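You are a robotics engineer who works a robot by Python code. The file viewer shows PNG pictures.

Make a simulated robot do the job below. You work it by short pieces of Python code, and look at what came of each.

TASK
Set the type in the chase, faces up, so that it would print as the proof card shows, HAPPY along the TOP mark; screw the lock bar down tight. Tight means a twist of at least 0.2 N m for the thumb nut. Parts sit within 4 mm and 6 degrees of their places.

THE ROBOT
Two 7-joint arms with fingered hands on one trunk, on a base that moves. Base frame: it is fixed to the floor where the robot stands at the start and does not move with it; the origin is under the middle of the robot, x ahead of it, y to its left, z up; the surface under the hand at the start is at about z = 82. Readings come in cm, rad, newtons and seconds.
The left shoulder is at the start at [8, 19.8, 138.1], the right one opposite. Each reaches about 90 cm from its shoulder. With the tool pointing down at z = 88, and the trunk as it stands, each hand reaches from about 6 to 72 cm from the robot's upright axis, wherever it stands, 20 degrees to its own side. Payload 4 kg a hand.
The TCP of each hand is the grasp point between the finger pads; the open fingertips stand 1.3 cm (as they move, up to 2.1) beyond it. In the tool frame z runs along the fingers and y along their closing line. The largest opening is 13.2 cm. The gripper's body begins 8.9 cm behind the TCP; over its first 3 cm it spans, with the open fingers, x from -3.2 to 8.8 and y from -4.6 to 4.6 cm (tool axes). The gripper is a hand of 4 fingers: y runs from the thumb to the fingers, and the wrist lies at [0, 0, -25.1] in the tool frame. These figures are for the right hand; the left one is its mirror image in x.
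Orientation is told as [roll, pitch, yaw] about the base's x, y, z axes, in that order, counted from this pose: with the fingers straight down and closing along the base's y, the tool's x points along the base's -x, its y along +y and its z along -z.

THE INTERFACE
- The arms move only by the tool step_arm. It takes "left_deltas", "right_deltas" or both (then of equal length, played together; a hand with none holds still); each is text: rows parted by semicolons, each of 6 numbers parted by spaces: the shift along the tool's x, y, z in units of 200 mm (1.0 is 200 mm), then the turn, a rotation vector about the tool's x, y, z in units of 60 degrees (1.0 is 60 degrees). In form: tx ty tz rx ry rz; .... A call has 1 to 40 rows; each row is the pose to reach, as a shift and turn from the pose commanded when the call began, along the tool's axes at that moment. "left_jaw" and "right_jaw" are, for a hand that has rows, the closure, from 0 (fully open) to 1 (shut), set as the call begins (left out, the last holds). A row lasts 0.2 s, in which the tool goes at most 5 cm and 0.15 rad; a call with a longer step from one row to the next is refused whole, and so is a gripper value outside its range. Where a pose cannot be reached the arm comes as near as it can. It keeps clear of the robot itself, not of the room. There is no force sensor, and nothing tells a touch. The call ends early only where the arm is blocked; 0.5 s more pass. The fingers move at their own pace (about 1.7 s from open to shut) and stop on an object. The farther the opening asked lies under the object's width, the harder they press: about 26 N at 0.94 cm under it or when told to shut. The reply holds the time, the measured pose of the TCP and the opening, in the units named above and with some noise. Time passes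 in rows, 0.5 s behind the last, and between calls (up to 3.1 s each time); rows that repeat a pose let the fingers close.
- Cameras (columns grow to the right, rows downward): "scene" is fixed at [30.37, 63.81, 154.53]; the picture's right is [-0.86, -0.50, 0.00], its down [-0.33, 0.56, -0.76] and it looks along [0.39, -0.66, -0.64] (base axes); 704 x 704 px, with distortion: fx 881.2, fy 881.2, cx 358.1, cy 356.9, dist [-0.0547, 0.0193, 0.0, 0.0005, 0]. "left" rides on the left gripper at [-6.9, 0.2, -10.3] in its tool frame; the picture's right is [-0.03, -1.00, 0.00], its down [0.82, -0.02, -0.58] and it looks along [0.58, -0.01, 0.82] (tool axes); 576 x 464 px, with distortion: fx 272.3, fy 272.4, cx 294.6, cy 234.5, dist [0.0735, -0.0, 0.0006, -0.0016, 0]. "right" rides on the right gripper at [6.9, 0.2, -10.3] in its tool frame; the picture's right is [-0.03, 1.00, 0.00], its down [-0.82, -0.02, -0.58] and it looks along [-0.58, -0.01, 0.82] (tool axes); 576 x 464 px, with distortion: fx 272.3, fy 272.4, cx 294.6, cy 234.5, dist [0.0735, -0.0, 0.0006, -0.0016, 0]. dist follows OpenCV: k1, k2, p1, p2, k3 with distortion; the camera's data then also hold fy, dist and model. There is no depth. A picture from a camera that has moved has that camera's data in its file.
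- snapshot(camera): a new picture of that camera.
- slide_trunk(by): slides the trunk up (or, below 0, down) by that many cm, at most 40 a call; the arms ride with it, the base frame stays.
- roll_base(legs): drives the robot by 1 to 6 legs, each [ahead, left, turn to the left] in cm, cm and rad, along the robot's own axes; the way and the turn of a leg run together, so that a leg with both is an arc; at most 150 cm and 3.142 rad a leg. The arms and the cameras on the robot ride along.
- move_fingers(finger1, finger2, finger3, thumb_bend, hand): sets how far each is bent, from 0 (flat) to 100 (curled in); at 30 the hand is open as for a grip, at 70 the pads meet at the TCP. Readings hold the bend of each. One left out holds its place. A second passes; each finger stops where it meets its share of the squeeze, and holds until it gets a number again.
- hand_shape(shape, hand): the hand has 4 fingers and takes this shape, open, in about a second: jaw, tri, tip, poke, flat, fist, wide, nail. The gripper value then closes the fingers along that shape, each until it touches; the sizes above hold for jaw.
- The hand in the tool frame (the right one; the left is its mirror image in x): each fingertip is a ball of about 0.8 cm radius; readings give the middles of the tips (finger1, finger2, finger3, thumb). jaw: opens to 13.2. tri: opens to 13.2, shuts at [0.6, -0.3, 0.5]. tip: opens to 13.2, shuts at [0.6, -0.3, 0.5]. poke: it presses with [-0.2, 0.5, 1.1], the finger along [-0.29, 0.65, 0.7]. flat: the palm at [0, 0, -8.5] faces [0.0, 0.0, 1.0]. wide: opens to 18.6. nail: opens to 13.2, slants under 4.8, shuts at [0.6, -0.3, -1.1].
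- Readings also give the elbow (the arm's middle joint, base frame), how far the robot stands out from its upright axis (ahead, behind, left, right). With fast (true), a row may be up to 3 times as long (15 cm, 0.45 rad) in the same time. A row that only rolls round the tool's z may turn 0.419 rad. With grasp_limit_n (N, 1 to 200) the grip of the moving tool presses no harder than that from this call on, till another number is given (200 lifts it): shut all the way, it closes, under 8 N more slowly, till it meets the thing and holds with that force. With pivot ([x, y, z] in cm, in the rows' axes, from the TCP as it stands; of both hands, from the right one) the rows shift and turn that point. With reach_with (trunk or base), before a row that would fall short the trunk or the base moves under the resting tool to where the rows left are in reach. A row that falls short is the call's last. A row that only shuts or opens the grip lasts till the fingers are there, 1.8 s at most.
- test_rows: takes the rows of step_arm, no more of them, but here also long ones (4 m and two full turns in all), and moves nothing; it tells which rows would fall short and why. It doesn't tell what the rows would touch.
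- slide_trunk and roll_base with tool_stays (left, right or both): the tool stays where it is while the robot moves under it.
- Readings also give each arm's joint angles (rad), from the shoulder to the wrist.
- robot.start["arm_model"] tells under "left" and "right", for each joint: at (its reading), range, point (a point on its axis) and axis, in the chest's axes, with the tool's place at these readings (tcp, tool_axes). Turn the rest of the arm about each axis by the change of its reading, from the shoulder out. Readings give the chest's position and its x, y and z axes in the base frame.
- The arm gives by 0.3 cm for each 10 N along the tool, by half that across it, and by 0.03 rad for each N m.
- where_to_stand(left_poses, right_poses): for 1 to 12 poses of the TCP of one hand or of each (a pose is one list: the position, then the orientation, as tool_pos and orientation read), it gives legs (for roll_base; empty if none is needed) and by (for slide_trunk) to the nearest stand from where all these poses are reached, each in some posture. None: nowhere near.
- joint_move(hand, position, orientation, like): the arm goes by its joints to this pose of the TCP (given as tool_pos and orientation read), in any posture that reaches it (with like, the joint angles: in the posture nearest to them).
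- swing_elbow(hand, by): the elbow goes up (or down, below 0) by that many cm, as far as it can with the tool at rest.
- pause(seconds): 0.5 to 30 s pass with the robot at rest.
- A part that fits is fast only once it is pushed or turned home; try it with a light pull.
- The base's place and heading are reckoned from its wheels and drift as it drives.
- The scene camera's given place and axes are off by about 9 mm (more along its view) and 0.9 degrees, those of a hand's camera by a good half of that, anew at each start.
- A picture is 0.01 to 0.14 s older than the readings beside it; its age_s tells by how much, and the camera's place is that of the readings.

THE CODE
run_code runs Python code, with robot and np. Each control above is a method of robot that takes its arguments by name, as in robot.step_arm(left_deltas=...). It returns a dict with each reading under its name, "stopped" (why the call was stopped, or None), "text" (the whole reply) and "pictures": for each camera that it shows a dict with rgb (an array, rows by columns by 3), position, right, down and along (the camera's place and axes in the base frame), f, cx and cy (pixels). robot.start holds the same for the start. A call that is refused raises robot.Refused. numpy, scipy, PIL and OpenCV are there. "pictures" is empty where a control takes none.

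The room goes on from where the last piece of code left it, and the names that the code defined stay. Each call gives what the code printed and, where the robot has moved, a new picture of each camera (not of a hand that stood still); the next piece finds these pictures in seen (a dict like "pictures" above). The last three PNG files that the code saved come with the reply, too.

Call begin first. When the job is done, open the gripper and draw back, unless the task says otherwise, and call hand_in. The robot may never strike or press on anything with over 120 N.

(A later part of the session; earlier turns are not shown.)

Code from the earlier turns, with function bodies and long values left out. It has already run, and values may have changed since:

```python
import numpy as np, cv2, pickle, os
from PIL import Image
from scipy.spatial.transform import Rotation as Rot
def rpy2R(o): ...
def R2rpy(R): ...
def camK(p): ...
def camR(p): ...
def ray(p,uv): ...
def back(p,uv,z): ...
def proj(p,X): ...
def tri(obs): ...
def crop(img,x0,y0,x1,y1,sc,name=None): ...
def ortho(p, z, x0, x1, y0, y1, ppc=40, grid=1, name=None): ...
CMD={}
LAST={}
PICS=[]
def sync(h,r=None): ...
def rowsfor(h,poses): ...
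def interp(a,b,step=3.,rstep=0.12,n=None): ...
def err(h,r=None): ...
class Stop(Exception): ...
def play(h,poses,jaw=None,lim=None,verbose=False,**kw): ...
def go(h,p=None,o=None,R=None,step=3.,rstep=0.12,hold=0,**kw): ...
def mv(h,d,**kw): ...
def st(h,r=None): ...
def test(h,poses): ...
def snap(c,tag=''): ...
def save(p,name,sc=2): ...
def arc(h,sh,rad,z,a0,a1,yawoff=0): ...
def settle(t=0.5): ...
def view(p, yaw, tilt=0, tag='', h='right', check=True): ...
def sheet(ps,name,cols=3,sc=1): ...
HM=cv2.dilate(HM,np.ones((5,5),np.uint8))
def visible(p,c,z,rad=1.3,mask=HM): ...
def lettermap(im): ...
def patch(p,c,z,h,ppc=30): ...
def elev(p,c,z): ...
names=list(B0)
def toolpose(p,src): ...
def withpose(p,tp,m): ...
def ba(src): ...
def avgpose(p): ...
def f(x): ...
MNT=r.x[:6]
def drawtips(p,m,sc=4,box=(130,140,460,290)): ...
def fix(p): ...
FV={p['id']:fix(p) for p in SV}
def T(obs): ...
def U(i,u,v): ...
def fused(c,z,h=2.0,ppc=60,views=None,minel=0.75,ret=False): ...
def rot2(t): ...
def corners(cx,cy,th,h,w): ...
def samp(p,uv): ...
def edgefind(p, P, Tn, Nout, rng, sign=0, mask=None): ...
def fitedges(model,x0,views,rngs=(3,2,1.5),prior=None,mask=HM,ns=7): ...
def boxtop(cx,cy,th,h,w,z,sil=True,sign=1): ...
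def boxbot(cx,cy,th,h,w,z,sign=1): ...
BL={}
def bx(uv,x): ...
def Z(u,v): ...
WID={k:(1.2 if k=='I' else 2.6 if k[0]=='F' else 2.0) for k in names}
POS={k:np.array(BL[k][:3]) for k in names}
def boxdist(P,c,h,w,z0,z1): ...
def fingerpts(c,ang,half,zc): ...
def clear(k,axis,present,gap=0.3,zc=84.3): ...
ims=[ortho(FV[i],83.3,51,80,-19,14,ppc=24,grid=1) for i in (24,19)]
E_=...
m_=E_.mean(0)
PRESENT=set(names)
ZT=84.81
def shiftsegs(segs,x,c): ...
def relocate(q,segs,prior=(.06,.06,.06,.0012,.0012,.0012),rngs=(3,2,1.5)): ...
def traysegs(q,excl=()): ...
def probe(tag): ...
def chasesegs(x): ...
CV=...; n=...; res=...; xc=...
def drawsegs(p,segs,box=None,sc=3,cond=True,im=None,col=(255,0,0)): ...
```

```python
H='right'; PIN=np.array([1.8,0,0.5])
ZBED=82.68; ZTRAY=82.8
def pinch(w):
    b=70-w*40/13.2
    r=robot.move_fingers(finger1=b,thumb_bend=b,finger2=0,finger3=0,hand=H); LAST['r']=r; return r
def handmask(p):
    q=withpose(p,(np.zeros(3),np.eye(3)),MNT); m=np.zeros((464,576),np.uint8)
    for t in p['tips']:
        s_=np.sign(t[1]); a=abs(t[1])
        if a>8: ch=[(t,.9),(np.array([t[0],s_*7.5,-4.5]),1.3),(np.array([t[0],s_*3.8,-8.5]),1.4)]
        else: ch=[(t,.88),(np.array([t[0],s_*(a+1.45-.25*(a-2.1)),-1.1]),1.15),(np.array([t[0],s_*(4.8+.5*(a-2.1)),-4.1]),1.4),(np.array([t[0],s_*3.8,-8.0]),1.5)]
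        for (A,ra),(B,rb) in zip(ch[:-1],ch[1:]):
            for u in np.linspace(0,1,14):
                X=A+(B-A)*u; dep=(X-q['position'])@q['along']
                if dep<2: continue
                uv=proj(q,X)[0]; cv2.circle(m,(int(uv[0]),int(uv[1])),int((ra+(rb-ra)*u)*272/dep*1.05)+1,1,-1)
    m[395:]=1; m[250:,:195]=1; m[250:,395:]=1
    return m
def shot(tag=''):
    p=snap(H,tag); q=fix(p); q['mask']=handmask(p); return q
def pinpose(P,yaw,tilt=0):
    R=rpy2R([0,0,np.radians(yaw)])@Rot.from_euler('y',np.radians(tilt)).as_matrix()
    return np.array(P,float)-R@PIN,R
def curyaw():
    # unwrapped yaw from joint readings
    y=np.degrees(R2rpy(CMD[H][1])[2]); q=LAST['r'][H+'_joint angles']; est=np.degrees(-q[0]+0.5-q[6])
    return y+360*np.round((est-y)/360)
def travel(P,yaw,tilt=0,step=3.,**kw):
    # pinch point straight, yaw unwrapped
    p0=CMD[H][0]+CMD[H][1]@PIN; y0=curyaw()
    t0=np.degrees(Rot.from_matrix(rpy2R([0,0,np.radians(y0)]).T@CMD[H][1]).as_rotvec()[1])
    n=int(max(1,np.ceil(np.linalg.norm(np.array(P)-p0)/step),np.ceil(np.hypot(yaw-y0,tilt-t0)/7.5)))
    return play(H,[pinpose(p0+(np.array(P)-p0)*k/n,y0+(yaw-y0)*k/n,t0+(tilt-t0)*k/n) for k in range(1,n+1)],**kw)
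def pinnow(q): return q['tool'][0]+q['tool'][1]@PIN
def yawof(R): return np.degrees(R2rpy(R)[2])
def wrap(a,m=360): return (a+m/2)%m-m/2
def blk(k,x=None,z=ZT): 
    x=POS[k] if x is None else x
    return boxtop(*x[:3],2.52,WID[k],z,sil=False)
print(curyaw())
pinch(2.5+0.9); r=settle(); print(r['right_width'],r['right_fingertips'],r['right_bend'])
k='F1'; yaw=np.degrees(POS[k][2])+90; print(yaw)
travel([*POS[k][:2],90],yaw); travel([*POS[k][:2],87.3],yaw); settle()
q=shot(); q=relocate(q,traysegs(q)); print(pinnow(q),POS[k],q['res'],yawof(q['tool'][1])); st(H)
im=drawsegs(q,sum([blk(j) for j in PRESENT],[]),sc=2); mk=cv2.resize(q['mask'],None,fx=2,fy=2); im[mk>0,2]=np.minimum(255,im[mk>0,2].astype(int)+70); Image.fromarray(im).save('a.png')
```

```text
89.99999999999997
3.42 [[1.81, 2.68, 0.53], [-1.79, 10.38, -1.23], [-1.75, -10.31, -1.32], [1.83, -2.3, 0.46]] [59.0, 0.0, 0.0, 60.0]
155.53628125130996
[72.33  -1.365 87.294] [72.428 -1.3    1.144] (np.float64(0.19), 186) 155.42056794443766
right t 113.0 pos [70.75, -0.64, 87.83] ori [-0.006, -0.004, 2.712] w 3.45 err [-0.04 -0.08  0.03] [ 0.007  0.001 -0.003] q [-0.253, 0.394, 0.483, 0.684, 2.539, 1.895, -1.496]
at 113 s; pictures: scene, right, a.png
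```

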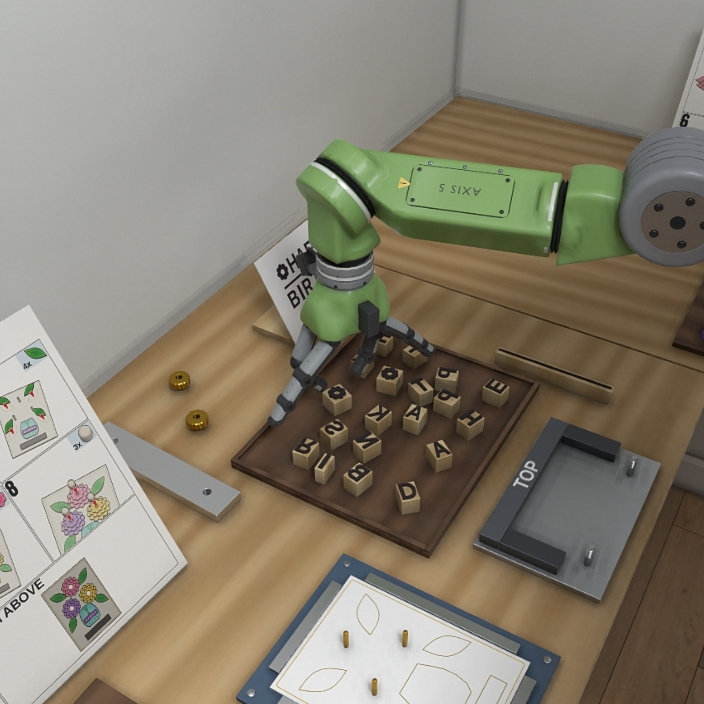

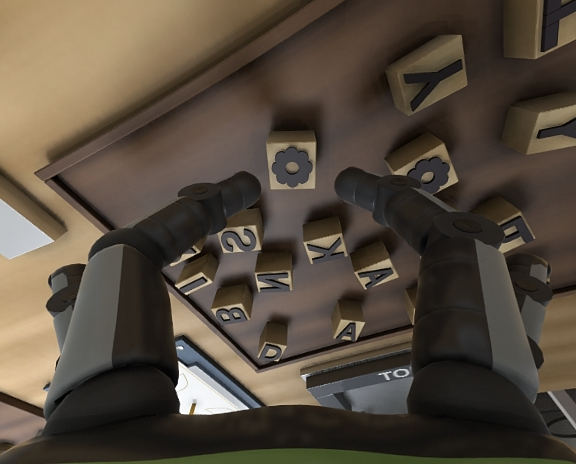

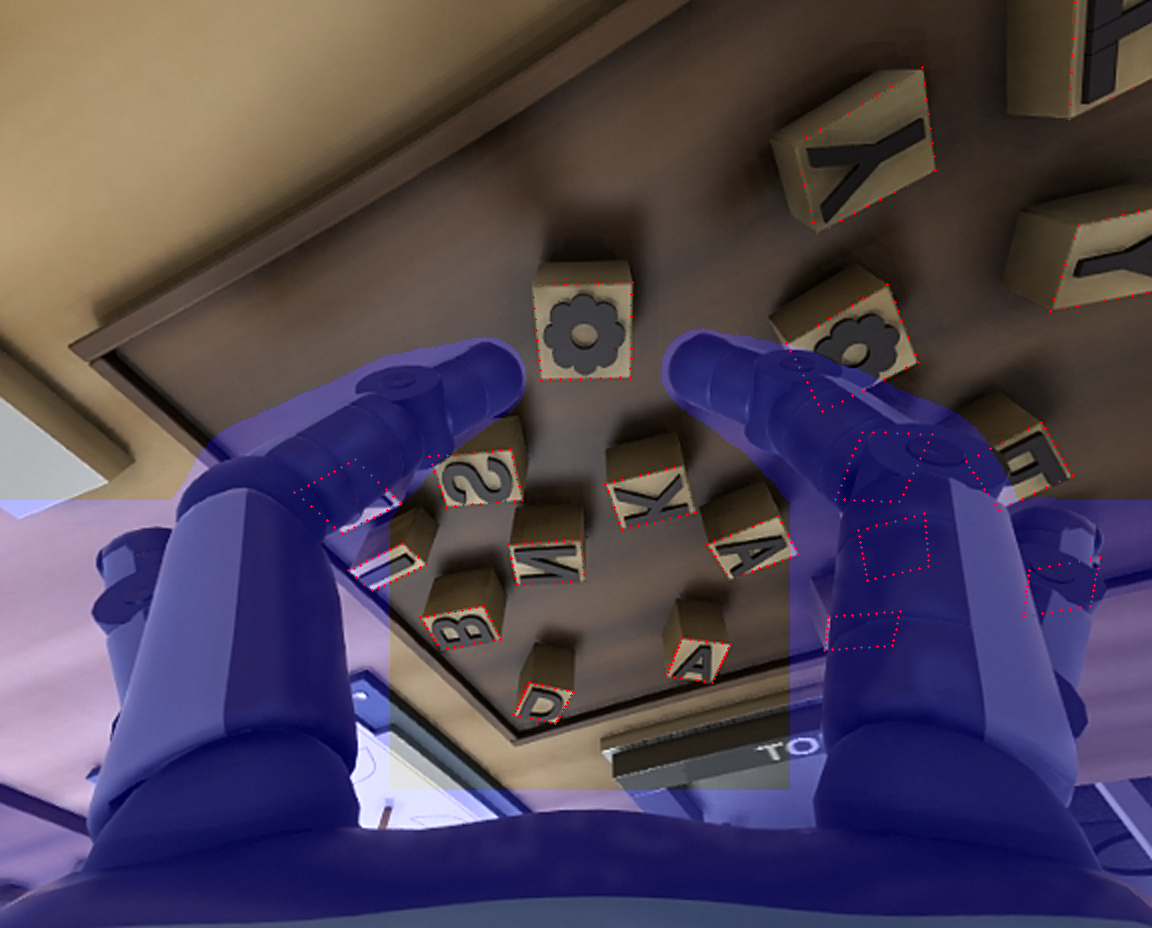

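```python
def fing(f,t):
    r=robot.move_fingers(finger1=f,thumb_bend=t,hand=H); LAST['r']=r; r=settle(); T_=np.array(r['right_fingertips']); print(f,t,'->',r['right_width'],T_[0],T_[3],r['right_bend'])
for f,t in ((59.7,59.7),(56,56),(58,58),(60,60),(62,62),(64,64),(66,66),(68,68),(62,62),(60,60),(60.5,60.5)): fing(f,t)
```

```text
59.7 59.7 -> 3.45 [1.81 2.68 0.53] [ 1.83 -2.3   0.46] [59.0, 0.0, 0.0, 60.0]
56 56 -> 4.4 [1.83 3.11 0.55] [ 1.77 -2.78  0.41] [56.0, 0.0, 0.0, 57.0]
58 58 -> 3.99 [1.73 2.86 0.53] [ 1.81 -2.59  0.36] [57.0, 0.0, 0.0, 58.0]
60 60 -> 3.12 [1.87 2.41 0.5 ] [ 1.73 -2.15  0.29] [60.0, 0.0, 0.0, 60.0]
62 62 -> 2.55 [1.84 2.16 0.49] [ 1.81 -1.9   0.31] [62.0, 0.0, 0.0, 63.0]
64 64 -> 1.93 [1.75 1.87 0.47] [ 1.85 -1.59  0.35] [64.0, 0.0, 0.0, 65.0]
66 66 -> 1.28 [1.83 1.55 0.49] [ 1.78 -1.26  0.39] [66.0, 0.0, 0.0, 66.0]
68 68 -> 0.79 [1.86 1.16 0.54] [ 1.81 -1.12  0.55] [68.0, 0.0, 0.0, 68.0]
62 62 -> 2.58 [1.82 2.   0.45] [ 1.85 -1.94  0.33] [62.0, 0.0, 0.0, 63.0]
60 60 -> 3.06 [1.81 2.51 0.51] [ 1.84 -2.08  0.35] [60.0, 0.0, 0.0, 60.0]
60.5 60.5 -> 3.06 [1.81 2.51 0.51] [ 1.84 -2.08  0.35] [60.0, 0.0, 0.0, 60.0]
at 129 s; pictures: scene, right
```

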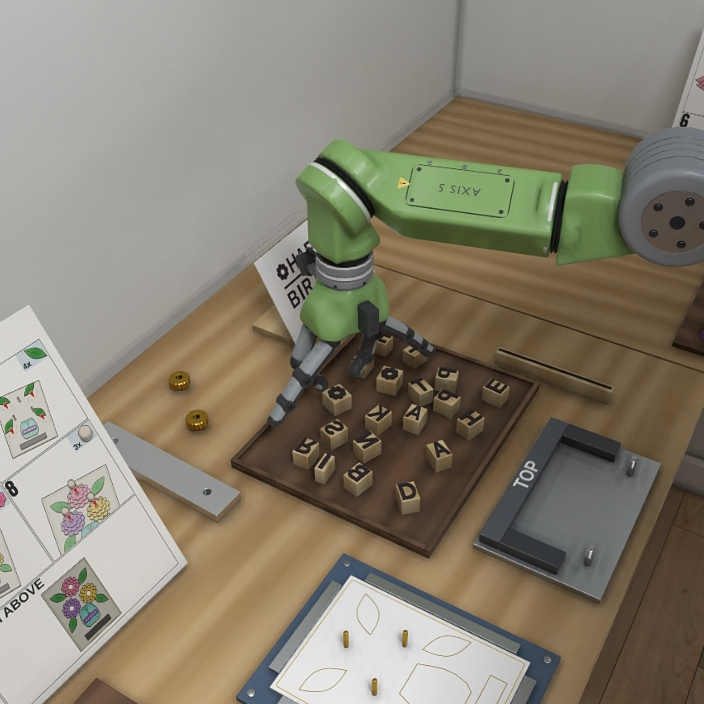

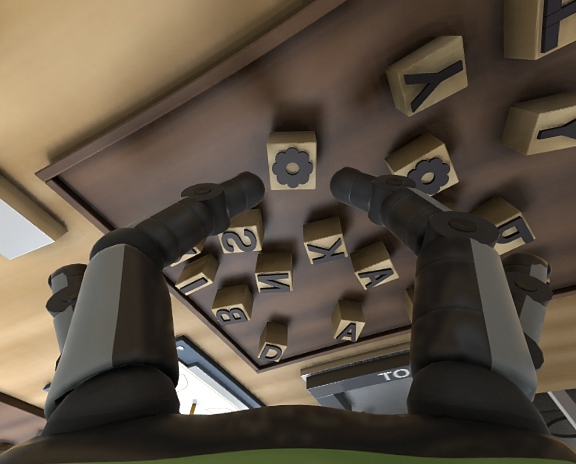

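```python
PIN=np.array([1.8,0.14,0.42]); RP=Rot.from_euler('x',np.radians(2.0)).as_matrix()   # pinch axes in the tool frame
def pinpose(P,yaw,tilt=0):
    R=rpy2R([0,0,np.radians(yaw)])@Rot.from_euler('y',np.radians(tilt)).as_matrix()@RP.T
    return np.array(P,float)-R@PIN,R
def curyaw():
    y=np.degrees(np.arctan2(-(CMD[H][1]@RP)[0,1],(CMD[H][1]@RP)[1,1])); q=LAST['r'][H+'_joint angles']; est=np.degrees(-q[0]+0.5-q[6])
    return y+360*np.round((est-y)/360)
def curtilt(): return np.degrees(Rot.from_matrix(rpy2R([0,0,np.radians(curyaw())]).T@CMD[H][1]@RP).as_rotvec()[1])
def pincmd(): return CMD[H][0]+CMD[H][1]@PIN
def travel(P,yaw=None,tilt=None,step=3.,**kw):
    p0=pincmd(); y0=curyaw(); t0=curtilt(); yaw=y0 if yaw is None else yaw; tilt=t0 if tilt is None else tilt
    n=int(max(1,np.ceil(np.linalg.norm(np.array(P)-p0)/step),np.ceil(np.hypot(yaw-y0,tilt-t0)/7.5)))
    return play(H,[pinpose(p0+(np.array(P)-p0)*k/n,y0+(yaw-y0)*k/n,t0+(tilt-t0)*k/n) for k in range(1,n+1)],**kw)
def pinyaw(q): M=q['tool'][1]@RP; return np.degrees(np.arctan2(-M[0,1],M[1,1]))
def trayshot(excl=()):
    q=shot(); return relocate(q,traysegs(q,excl))
def tips(): 
    T_=np.array(LAST['r'][H+'_fingertips']); return 'w %.2f f1 %s th %s'%(LAST['r'][H+'_width'],T_[0],T_[3])
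def approach(k,axis,yaw,zc=84.3,gap=0.4,off=(0,0)):
    size=2.5 if axis=='h' else WID[k]
    assert abs(wrap(yaw-np.degrees(POS[k][2])-(90 if axis=='h' else 0),180))<1
    c=POS[k][:2]+np.array(off)
    pinch(size+2*gap)
    if np.linalg.norm(pincmd()[:2]-c)>1 or abs(curyaw()-yaw)>5: travel([*c,max(89.5,pincmd()[2])],yaw,0)
    travel([*c,zc+1.8],yaw,0,step=2); settle()
    for z in (zc+1.8,zc):
        if z==zc: travel(pincmd()+[0,0,-1.8],step=.6); settle()
        for it in range(3):
            q=trayshot(); x,res,n=fitedges(lambda x:blk(k,x),POS[k],[q])
            e=np.r_[x[:2]+np.array(off),z]-pinnow(q); ey=wrap(np.degrees(x[2])+(90 if axis=='h' else 0)-pinyaw(q),180)
            print(' z',z,'e',np.round(e,2),'yaw',round(ey,1),'blk moved',np.round(x[:2]-POS[k][:2],2),q['res'],round(res,2),n)
            if np.abs(e).max()>0.6 or abs(ey)>6: raise Stop()
            if np.abs(e).max()<0.07 and abs(ey)<1: break
            travel(pincmd()+e,curyaw()+(ey if abs(ey)>0.6 else 0))
    return q
mv(H,[0,0,0],lim=10)
q=approach('F1','h',yaw); print(tips())
Image.fromarray(drawsegs(q,blk('F1'),(170,90,420,280),4)).save('a.png')
```

```text
z 86.1 e [0.12 0.22 0.11] yaw -0.4 blk moved [-0.    0.02] (np.float64(0.24), 137) 0.28 21
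 z 86.1 e [-0.05 -0.05 -0.01] yaw -0.3 blk moved [ 0. -0.] (np.float64(0.22), 143) 0.22 27
 z 84.3 e [-0.08 -0.09 -0.13] yaw -0.4 blk moved [ 0.01 -0.01] (np.float64(0.27), 124) 0.33 25
 z 84.3 e [ 0.03 -0.06  0.  ] yaw 0.4 blk moved [0.01 0.  ] (np.float64(0.27), 124) 0.42 26
w 2.93 f1 [1.81 2.51 0.51] th [ 1.79 -2.03  0.2 ]
at 134 s; pictures: scene, right, a.png
```

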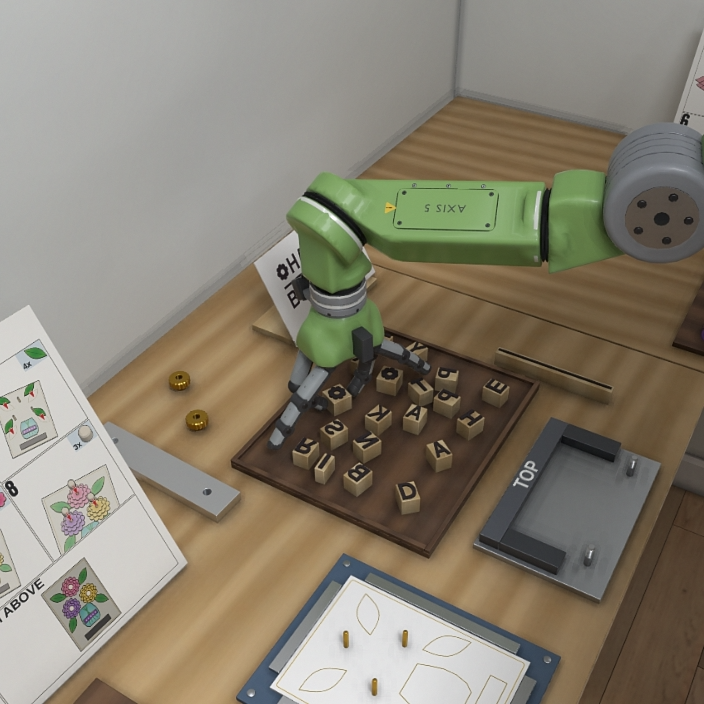

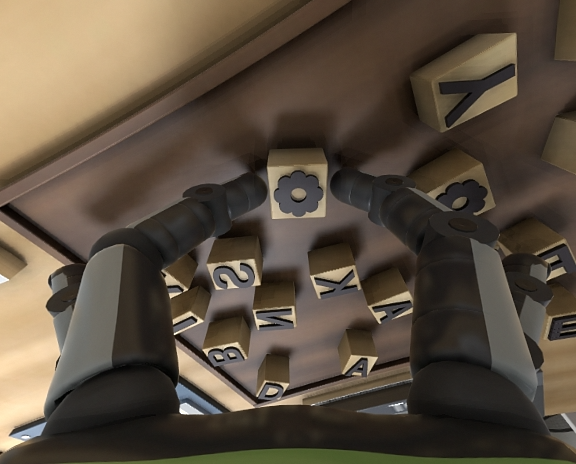

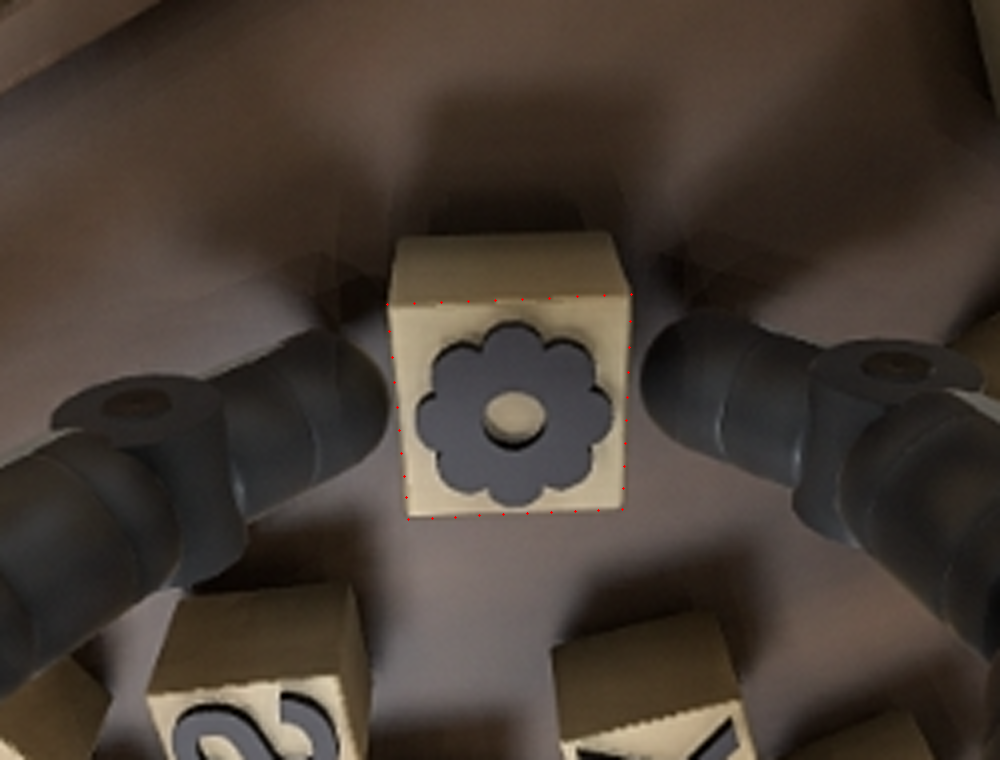

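```python
def toolcam(q):
    t=withpose(q,(np.zeros(3),np.eye(3)),MNT); t['mask']=None; return t
# block pose in the pinch frame: axes X (tool x), Y (closing line), Z up
MP=RP@np.diag([-1.,1,-1])   # columns: pinch-level frame (as the base at yaw 0) in tool axes
def heldsegs(x,a,b,hgt=2.0):
    # x: offset(3) of top centre from PIN, rotvec(3); a: size along X, b: size along Y
    Rm=MP@Rot.from_rotvec(x[3:6]).as_matrix(); c=PIN+MP@x[:3]
    W=lambda u,v,w:c+Rm@np.array([u*a/2,v*b/2,w]); T_=lambda v:True
    out=[(W(1,1,0),W(1,-1,0),Rm[:,0],1,T_),(W(-1,1,0),W(-1,-1,0),-Rm[:,0],1,T_),(W(1,1,0),W(-1,1,0),Rm[:,1],1,T_),(W(1,-1,0),W(-1,-1,0),-Rm[:,1],1,T_)]
    out+=[(W(-1,1,-hgt),W(-1,-1,-hgt),-Rm[:,0],0,T_),(W(-1,1,0),W(-1,1,-hgt),Rm[:,1],0,T_),(W(-1,-1,0),W(-1,-1,-hgt),-Rm[:,1],0,T_)]
    return out
HELD={}
def dims(k,axis): return (WID[k],2.52) if axis=='h' else (2.52,WID[k])
def inhand(q,x0=None,name=None,rngs=(5,3,2,1.5)):
    a,b=dims(HELD['k'],HELD['axis']); x0=HELD['x'] if x0 is None else x0; t=toolcam(q)
    x,res,n=fitedges(lambda x:heldsegs(x,a,b),x0,[t],rngs=rngs,mask=None,prior=[.3,.3,.06,.05,.1,.1],ns=9)
    print(' in hand',np.round(x[:3],2),'deg',np.round(np.degrees(x[3:]),1),round(res,2),n)
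    HELD['x']=x; HELD['im']=drawsegs(t,heldsegs(x,a,b),(200,100,400,260),3)
    if name: Image.fromarray(HELD['im']).save(name)
    return x
def grab(k,axis,q,lift=3.2,under=1.2):
    size=2.5 if axis=='h' else WID[k]
    M=(q['tool'][1]@MP); x0=np.r_[M.T@(np.r_[POS[k][:2],ZT]-pinnow(q)),0,0,0]
    pinch(size-under); settle(); print(' closed',tips())
    HELD.update(k=k,axis=axis,x=x0,up=wrap(np.degrees(POS[k][2])-pinyaw(q))); PRESENT.discard(k)
    inhand(shot()); im0=HELD['im']
    travel(pincmd()+[0,0,lift],step=.8); settle(); print(' lifted',tips())
    inhand(shot()); return [im0,HELD['im']]
sheet(grab('F1','h',q),'a.png',cols=2)
```

```text
closed w 2.13 f1 [1.83 2.82 0.73] th [ 1.84 -0.72  0.1 ]
 in hand [-0.02  0.02  0.55] deg [-0.6  2.4  3.4] 0.15 27
 lifted w 2.14 f1 [1.83 2.82 0.73] th [ 1.84 -0.72  0.1 ]
 in hand [-0.03  0.2   0.55] deg [-14.8   2.5  -2.9] 0.13 25
at 138 s; pictures: scene, right, a.png
```

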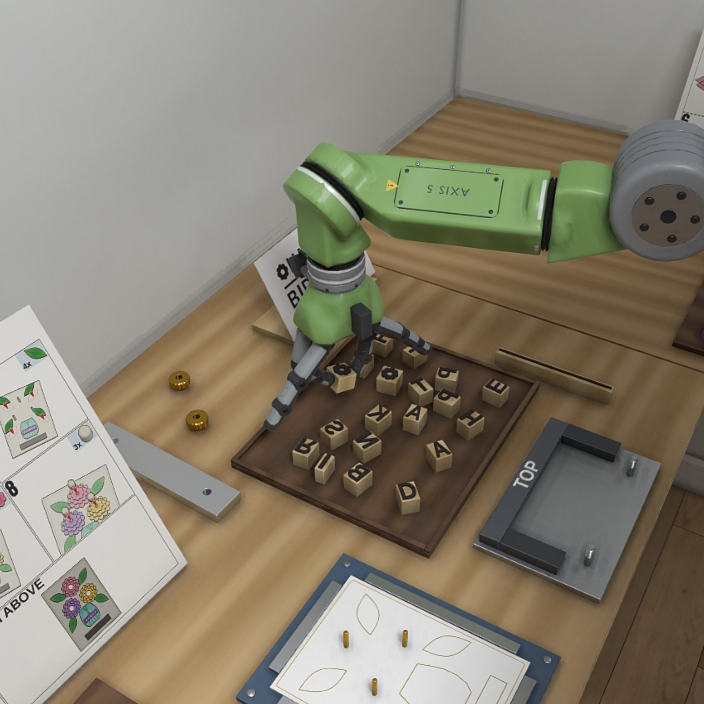

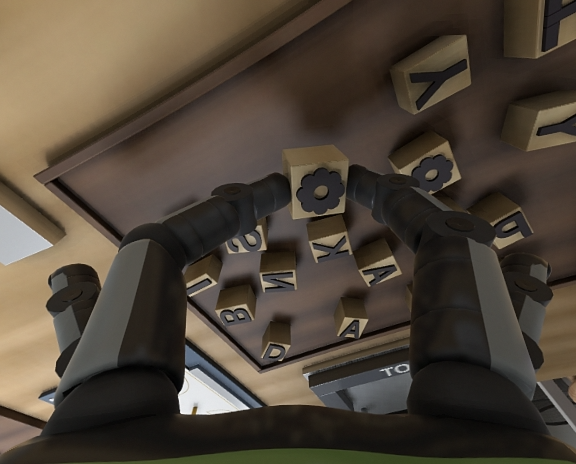

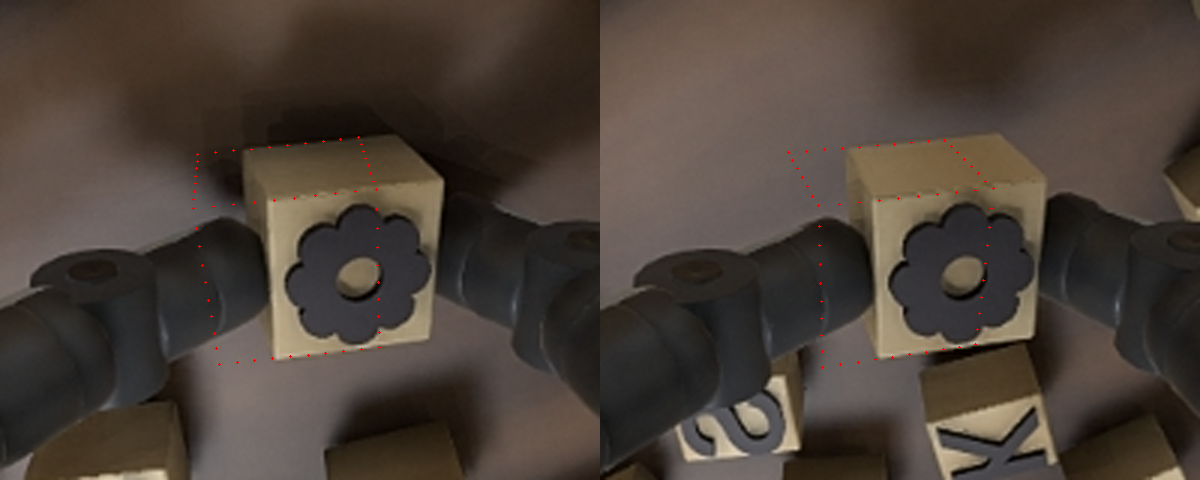

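```python
print(LAST['r']['text'])
q=shot(); inhand(q,np.array([0,0.95,.55,np.radians(-10),0,0]),'a.png')
```

```text
t: 137.8
left_tool_pos: [23.55, 65.65, 102.96]
left_orientation: [0.002, 0.004, 1.488]
left_width: 13.2
left_shape: jaw
left_bend: [30.0, 30.0, 30.0, 30.0]
left_fingertips: [[-1.86, 7.35, 0.54], [1.83, 7.42, 0.51], [1.86, -7.42, 0.45], [-1.79, -7.4, 0.51]]
left_joint angles: [1.487, -0.342, 1.398, 0.92, 2.068, 2.609, -2.642]
left_elbow: [20.85, 36.25, 119.01]
right_tool_pos: [70.93, -0.17, 87.92]
right_orientation: [0.03, -0.003, 2.713]
right_width: 2.14
right_shape: fingers
right_bend: [57.0, 0.0, 0.0, 67.0]
right_fingertips: [[1.83, 2.82, 0.73], [-1.79, 10.38, -1.23], [-1.75, -10.31, -1.32], [1.84, -0.72, 0.1]]
right_joint angles: [-0.272, 0.445, 0.456, 0.642, 2.51, 1.901, -1.48]
right_elbow: [41.94, -7.9, 117.76]
trunk travel left (down, up): [-81.3, 2.7]
robot x, y, heading: [12.24, 5.82, -0.0]
stands out: [68.0, 27.5, 69.5, 27.9]
chest position: [12.18, 5.91, 140.36]
chest axes: [[1.0, -0.0001, -0.0017], [0.0001, 1.0, -0.0013], [0.0017, 0.0013, 1.0]]
 in hand [-0.07  1.    0.46] deg [-10.9   1.4  -0.1] 0.16 52
at 138 s; pictures: a.png
```

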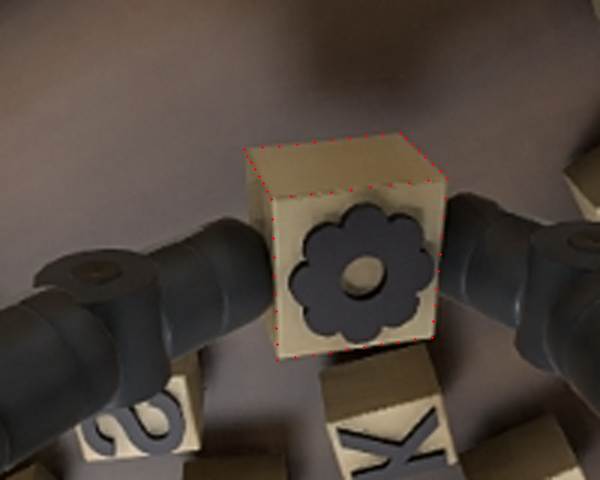

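```python
p=pincmd(); travel([p[0],p[1],84.55],step=.5); settle()
r=robot.move_fingers(finger1=55,thumb_bend=62,hand=H); LAST['r']=r; settle(); print(tips())
q=trayshot(); 
M=q['tool'][1]@MP; c=pinnow(q)+M@np.array([0,0.8,0.5])
x,res,n=fitedges(lambda x:blk('F1',x),[c[0],c[1],POS['F1'][2]],[q],rngs=(8,5,3,2,1.5),mask=None); print(x,POS['F1'],res,n)
Image.fromarray(drawsegs(q,blk('F1',x),(170,90,420,280),4)).save('a.png')
```

```text
w 3.38 f1 [1.77 3.33 0.56] th [ 1.8  -1.71  0.16]
[72.238 -1.81   1.123] [72.428 -1.3    1.144] 0.41399216533662936 28
at 142 s; pictures: scene, right, a.png
```

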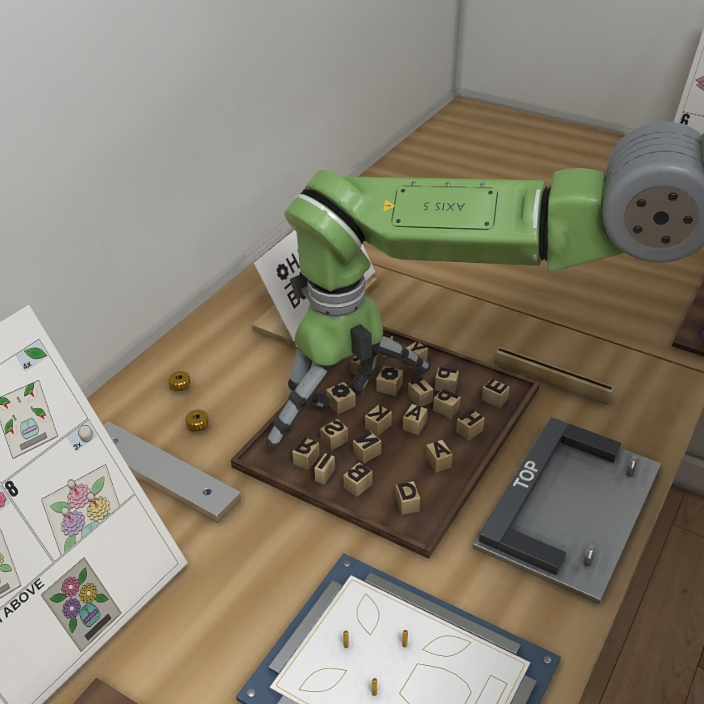

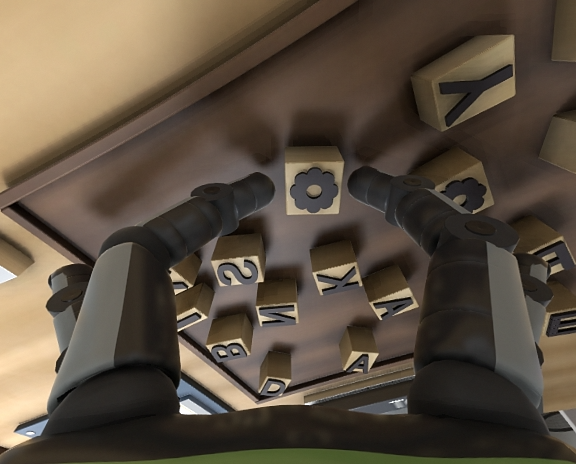

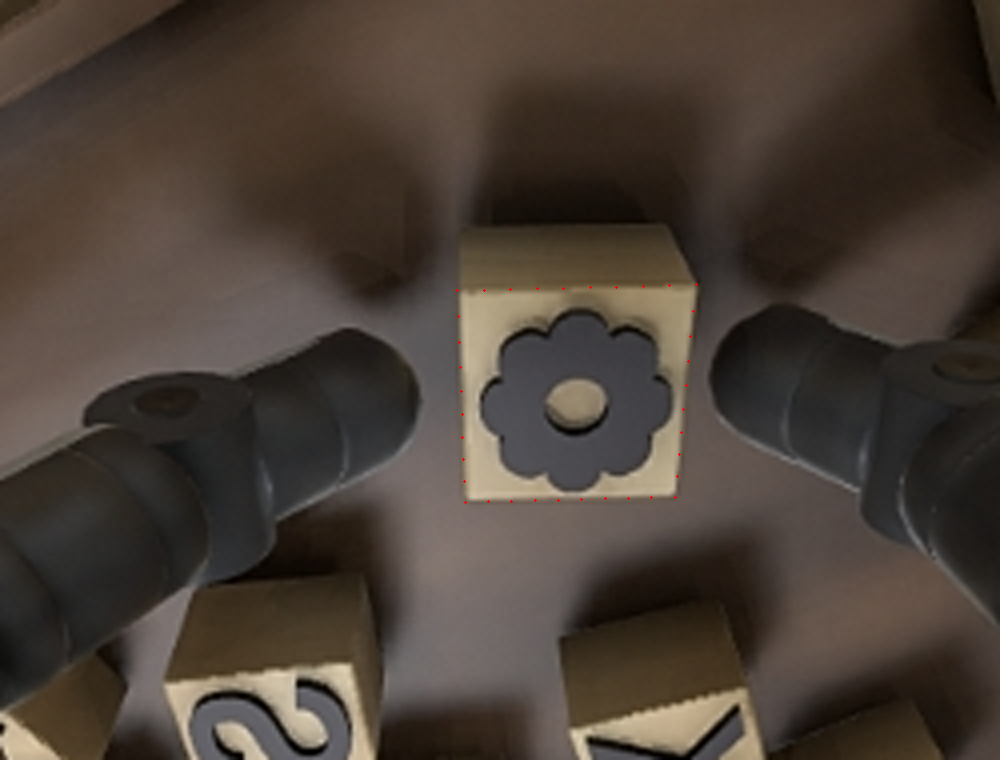

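```python
POS['F1']=x.copy(); PRESENT.add('F1')
travel(pincmd()+[0,0,7],step=1.5)
def show(tag): r=settle(); print(tag,r['right_width'],r['right_fingertips'],r['right_bend'])
go(H,jaw=0.7,hold=3); show('jaw')
def mf(**kw): LAST['r']=robot.move_fingers(hand=H,**kw); show(str(kw))
mf(finger1=0,thumb_bend=0)
for b in (60,62,64,66,59,61): mf(finger2=b,finger3=b)
```

```text
jaw 3.96 [[1.81, 2.83, 0.49], [-1.77, 2.77, 0.51], [-1.86, -2.7, 0.57], [1.86, -2.82, 0.52]] [58.0, 58.0, 58.0, 58.0]
{'finger1': 0, 'thumb_bend': 0} 11.88 [[1.79, 5.85, 0.49], [-1.77, 2.77, 0.51], [-1.86, -2.7, 0.57], [1.8, -7.4, 0.06]] [39.0, 58.0, 58.0, 39.0]
{'finger2': 60, 'finger3': 60} 16.12 [[1.81, 8.47, -0.28], [-1.73, 2.57, 0.52], [-1.78, -2.41, 0.45], [1.8, -9.14, -0.4]] [20.0, 60.0, 60.0, 32.0]
{'finger2': 62, 'finger3': 62} 18.04 [[1.79, 9.56, -0.78], [-1.76, 2.13, 0.52], [-1.76, -2.21, 0.43], [1.8, -9.9, -1.0]] [9.0, 62.0, 62.0, 27.0]
{'finger2': 64, 'finger3': 64} 18.75 [[1.86, 10.27, -1.31], [-1.74, 1.74, 0.54], [-1.85, -1.82, 0.47], [1.8, -9.9, -1.0]] [1.0, 64.0, 64.0, 27.0]
{'finger2': 66, 'finger3': 66} 18.76 [[1.86, 10.27, -1.31], [-1.73, 1.48, 0.52], [-1.77, -1.49, 0.48], [1.8, -9.9, -1.0]] [1.0, 66.0, 66.0, 28.0]
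{'finger2': 59, 'finger3': 59} 18.89 [[1.86, 10.27, -1.31], [-1.78, 2.68, 0.44], [-1.8, -2.6, 0.52], [1.85, -10.18, -1.09]] [1.0, 59.0, 59.0, 12.0]
{'finger2': 61, 'finger3': 61} 19.1 [[1.86, 10.27, -1.31], [-1.81, 2.26, 0.47], [-1.73, -2.33, 0.49], [1.85, -10.24, -1.27]] [1.0, 61.0, 61.0, 19.0]
at 157 s; pictures: scene, right
```

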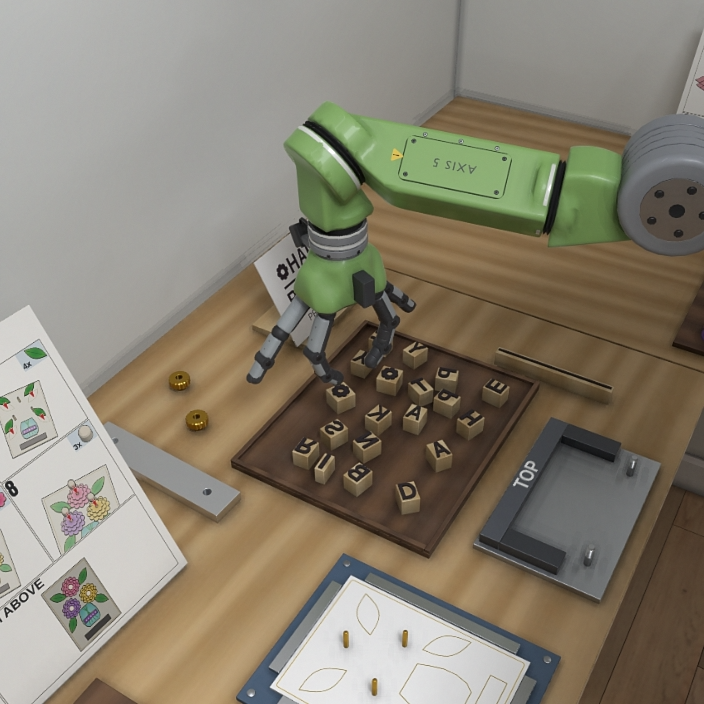

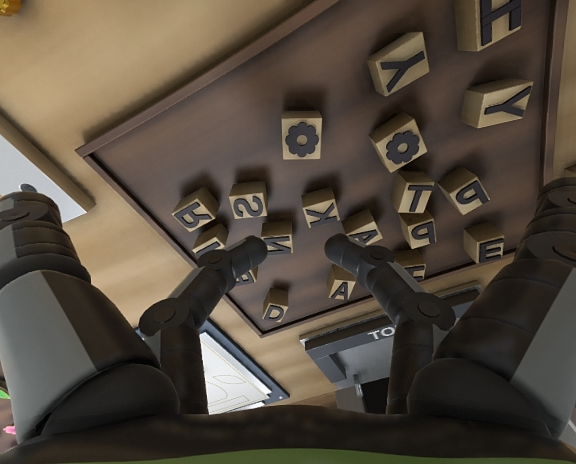

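```python
PIN=np.array([-1.8,0.0,0.5]); RP=np.eye(3); TILT=8.
def setMP():
    global MP
    MP=Rot.from_euler('y',np.radians(TILT)).as_matrix().T@np.diag([-1.,1,-1])
setMP()
def pinch(w):
    b=70-w*40/13.2
    r=robot.move_fingers(finger2=b,finger3=b,finger1=0,thumb_bend=0,hand=H); LAST['r']=r; return r
def tips(): 
    T_=np.array(LAST['r'][H+'_fingertips']); return 'gap %.2f mid %.2f z %.2f %.2f | spread %s %s'%(T_[1,1]-T_[2,1]-1.6,(T_[1,1]+T_[2,1])/2,T_[1,2],T_[2,2],T_[0,1:],T_[3,1:])
def handmask(p):
    q=withpose(p,(np.zeros(3),np.eye(3)),MNT); m=np.zeros((464,576),np.uint8)
    for t in p['tips']:
        s_=np.sign(t[1]); a=abs(t[1])
        if a>8: ch=[(t,.9),(np.array([t[0],s_*9.0,-2.8]),1.1),(np.array([t[0],s_*7.2,-5.0]),1.3),(np.array([t[0],s_*3.8,-8.5]),1.3)]
        else: ch=[(t,.88),(np.array([t[0],s_*(a+1.45-.25*(a-2.1)),-1.1]),1.1),(np.array([t[0],s_*(4.8+.5*(a-2.1)),-4.1]),1.3),(np.array([t[0],s_*3.8,-8.0]),1.3)]
        for (A,ra),(B,rb) in zip(ch[:-1],ch[1:]):
            for u in np.linspace(0,1,14):
                X=A+(B-A)*u; dep=(X-q['position'])@q['along']
                if dep<2: continue
                uv=proj(q,X)[0]; cv2.circle(m,(int(uv[0]),int(uv[1])),int((ra+(rb-ra)*u)*272/dep*1.05)+1,1,-1)
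    m[395:]=1; m[300:,:205]=1; m[300:,385:]=1
    return m
def approach(k,axis,yaw,zc=84.3,gap=0.35,off=(0,0),loc=None,zt=ZT):
    loc=loc or trayshot
    size=2.5 if axis=='h' else WID[k]
    assert abs(wrap(yaw-np.degrees(POS[k][2])-(90 if axis=='h' else 0),180))<2
    c=POS[k][:2]+np.array(off)
    pinch(size+2*gap)
    if np.linalg.norm(pincmd()[:2]-c)>1 or abs(curyaw()-yaw)>5:
        if pincmd()[2]<88.4: travel([*pincmd()[:2],88.5])
        travel([*c,88.5],yaw,TILT)
    travel([*c,zc+1.8],yaw,TILT,step=2); settle(); print(' ',tips())
    for z in (zc+1.8,zc):
        if z==zc: travel(pincmd()+[0,0,-1.8],step=.6); settle()
        for it in range(3):
            q=loc(); x,res,n=fitedges(lambda x:blk(k,x,zt),POS[k],[q])
            e=np.r_[x[:2]+np.array(off),z]-pinnow(q); ey=wrap(np.degrees(x[2])+(90 if axis=='h' else 0)-pinyaw(q),180)
            print(' z',z,'e',np.round(e,2),'yaw',round(ey,1),'blk moved',np.round(x[:2]-POS[k][:2],2),q['res'][0],q['res'][1],round(res,2),n)
            if np.abs(e).max()>0.6 or abs(ey)>6: raise Stop()
            if np.abs(e).max()<0.07 and abs(ey)<1 or it==2: break
            travel(pincmd()+e*0.85,curyaw()+(ey if abs(ey)>0.6 else 0))
    return q
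def inhand(q,x0=None,name=None,rngs=(5,3,2,1.5)):
    a,b=dims(HELD['k'],HELD['axis']); x0=HELD['x'] if x0 is None else x0; t=toolcam(q)
    x,res,n=fitedges(lambda x:heldsegs(x,a,b),x0,[t],rngs=rngs,mask=None,prior=[.3,.3,.06,.05,.1,.1],ns=9)
    print(' in hand',np.round(x[:3],2),'deg',np.round(np.degrees(x[3:]),1),round(res,2),n)
    HELD['x']=x; HELD['im']=drawsegs(t,heldsegs(x,a,b),(195,160,395,320),3)
    if name: Image.fromarray(HELD['im']).save(name)
    return x
yaw=np.degrees(POS['F1'][2])+90
travel([*POS['F1'][:2],89.5],yaw,TILT)
q=approach('F1','h',yaw)
im=drawsegs(q,sum([blk(j) for j in PRESENT],[]),sc=2); mk=cv2.resize(q['mask'],None,fx=2,fy=2); im[mk>0,2]=np.minimum(255,im[mk>0,2].astype(int)+50); Image.fromarray(im).save('b.png')
sheet(grab('F1','h',q),'a.png',cols=2)
```

```text
gap 3.25 mid 0.05 z 0.51 0.52 | spread [10.27 -1.31] [-10.36  -1.4 ]
 z 86.1 e [-0.19  0.07  0.03] yaw 0.2 blk moved [-0.03  0.  ] 0.21 142 0.45 28
 z 86.1 e [-0.03  0.06 -0.12] yaw 0.3 blk moved [-0.   -0.01] 0.18 141 0.39 28
 z 86.1 e [ 0.11  0.   -0.06] yaw -0.9 blk moved [ 0. -0.] 0.22 142 0.18 27
 z 84.3 e [ 0.23 -0.13  0.03] yaw 0.2 blk moved [-0.03 -0.  ] 0.27 98 0.46 27
 z 84.3 e [0.03 0.05 0.06] yaw 0.7 blk moved [-0.01  0.  ] 0.18 111 0.23 27
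 closed gap 2.15 mid 0.09 z 0.61 0.61 | spread [10.27 -1.31] [-9.79 -1.  ]
 in hand [0.04 0.06 0.4 ] deg [0.2 2.2 0.4] 0.19 69
 lifted gap 2.15 mid 0.09 z 0.61 0.61 | spread [10.27 -1.31] [-9.79 -1.  ]
 in hand [0.04 0.06 0.39] deg [-0.9  2.   0.7] 0.06 44
at 167 s; pictures: scene, right, b.png, a.png
```

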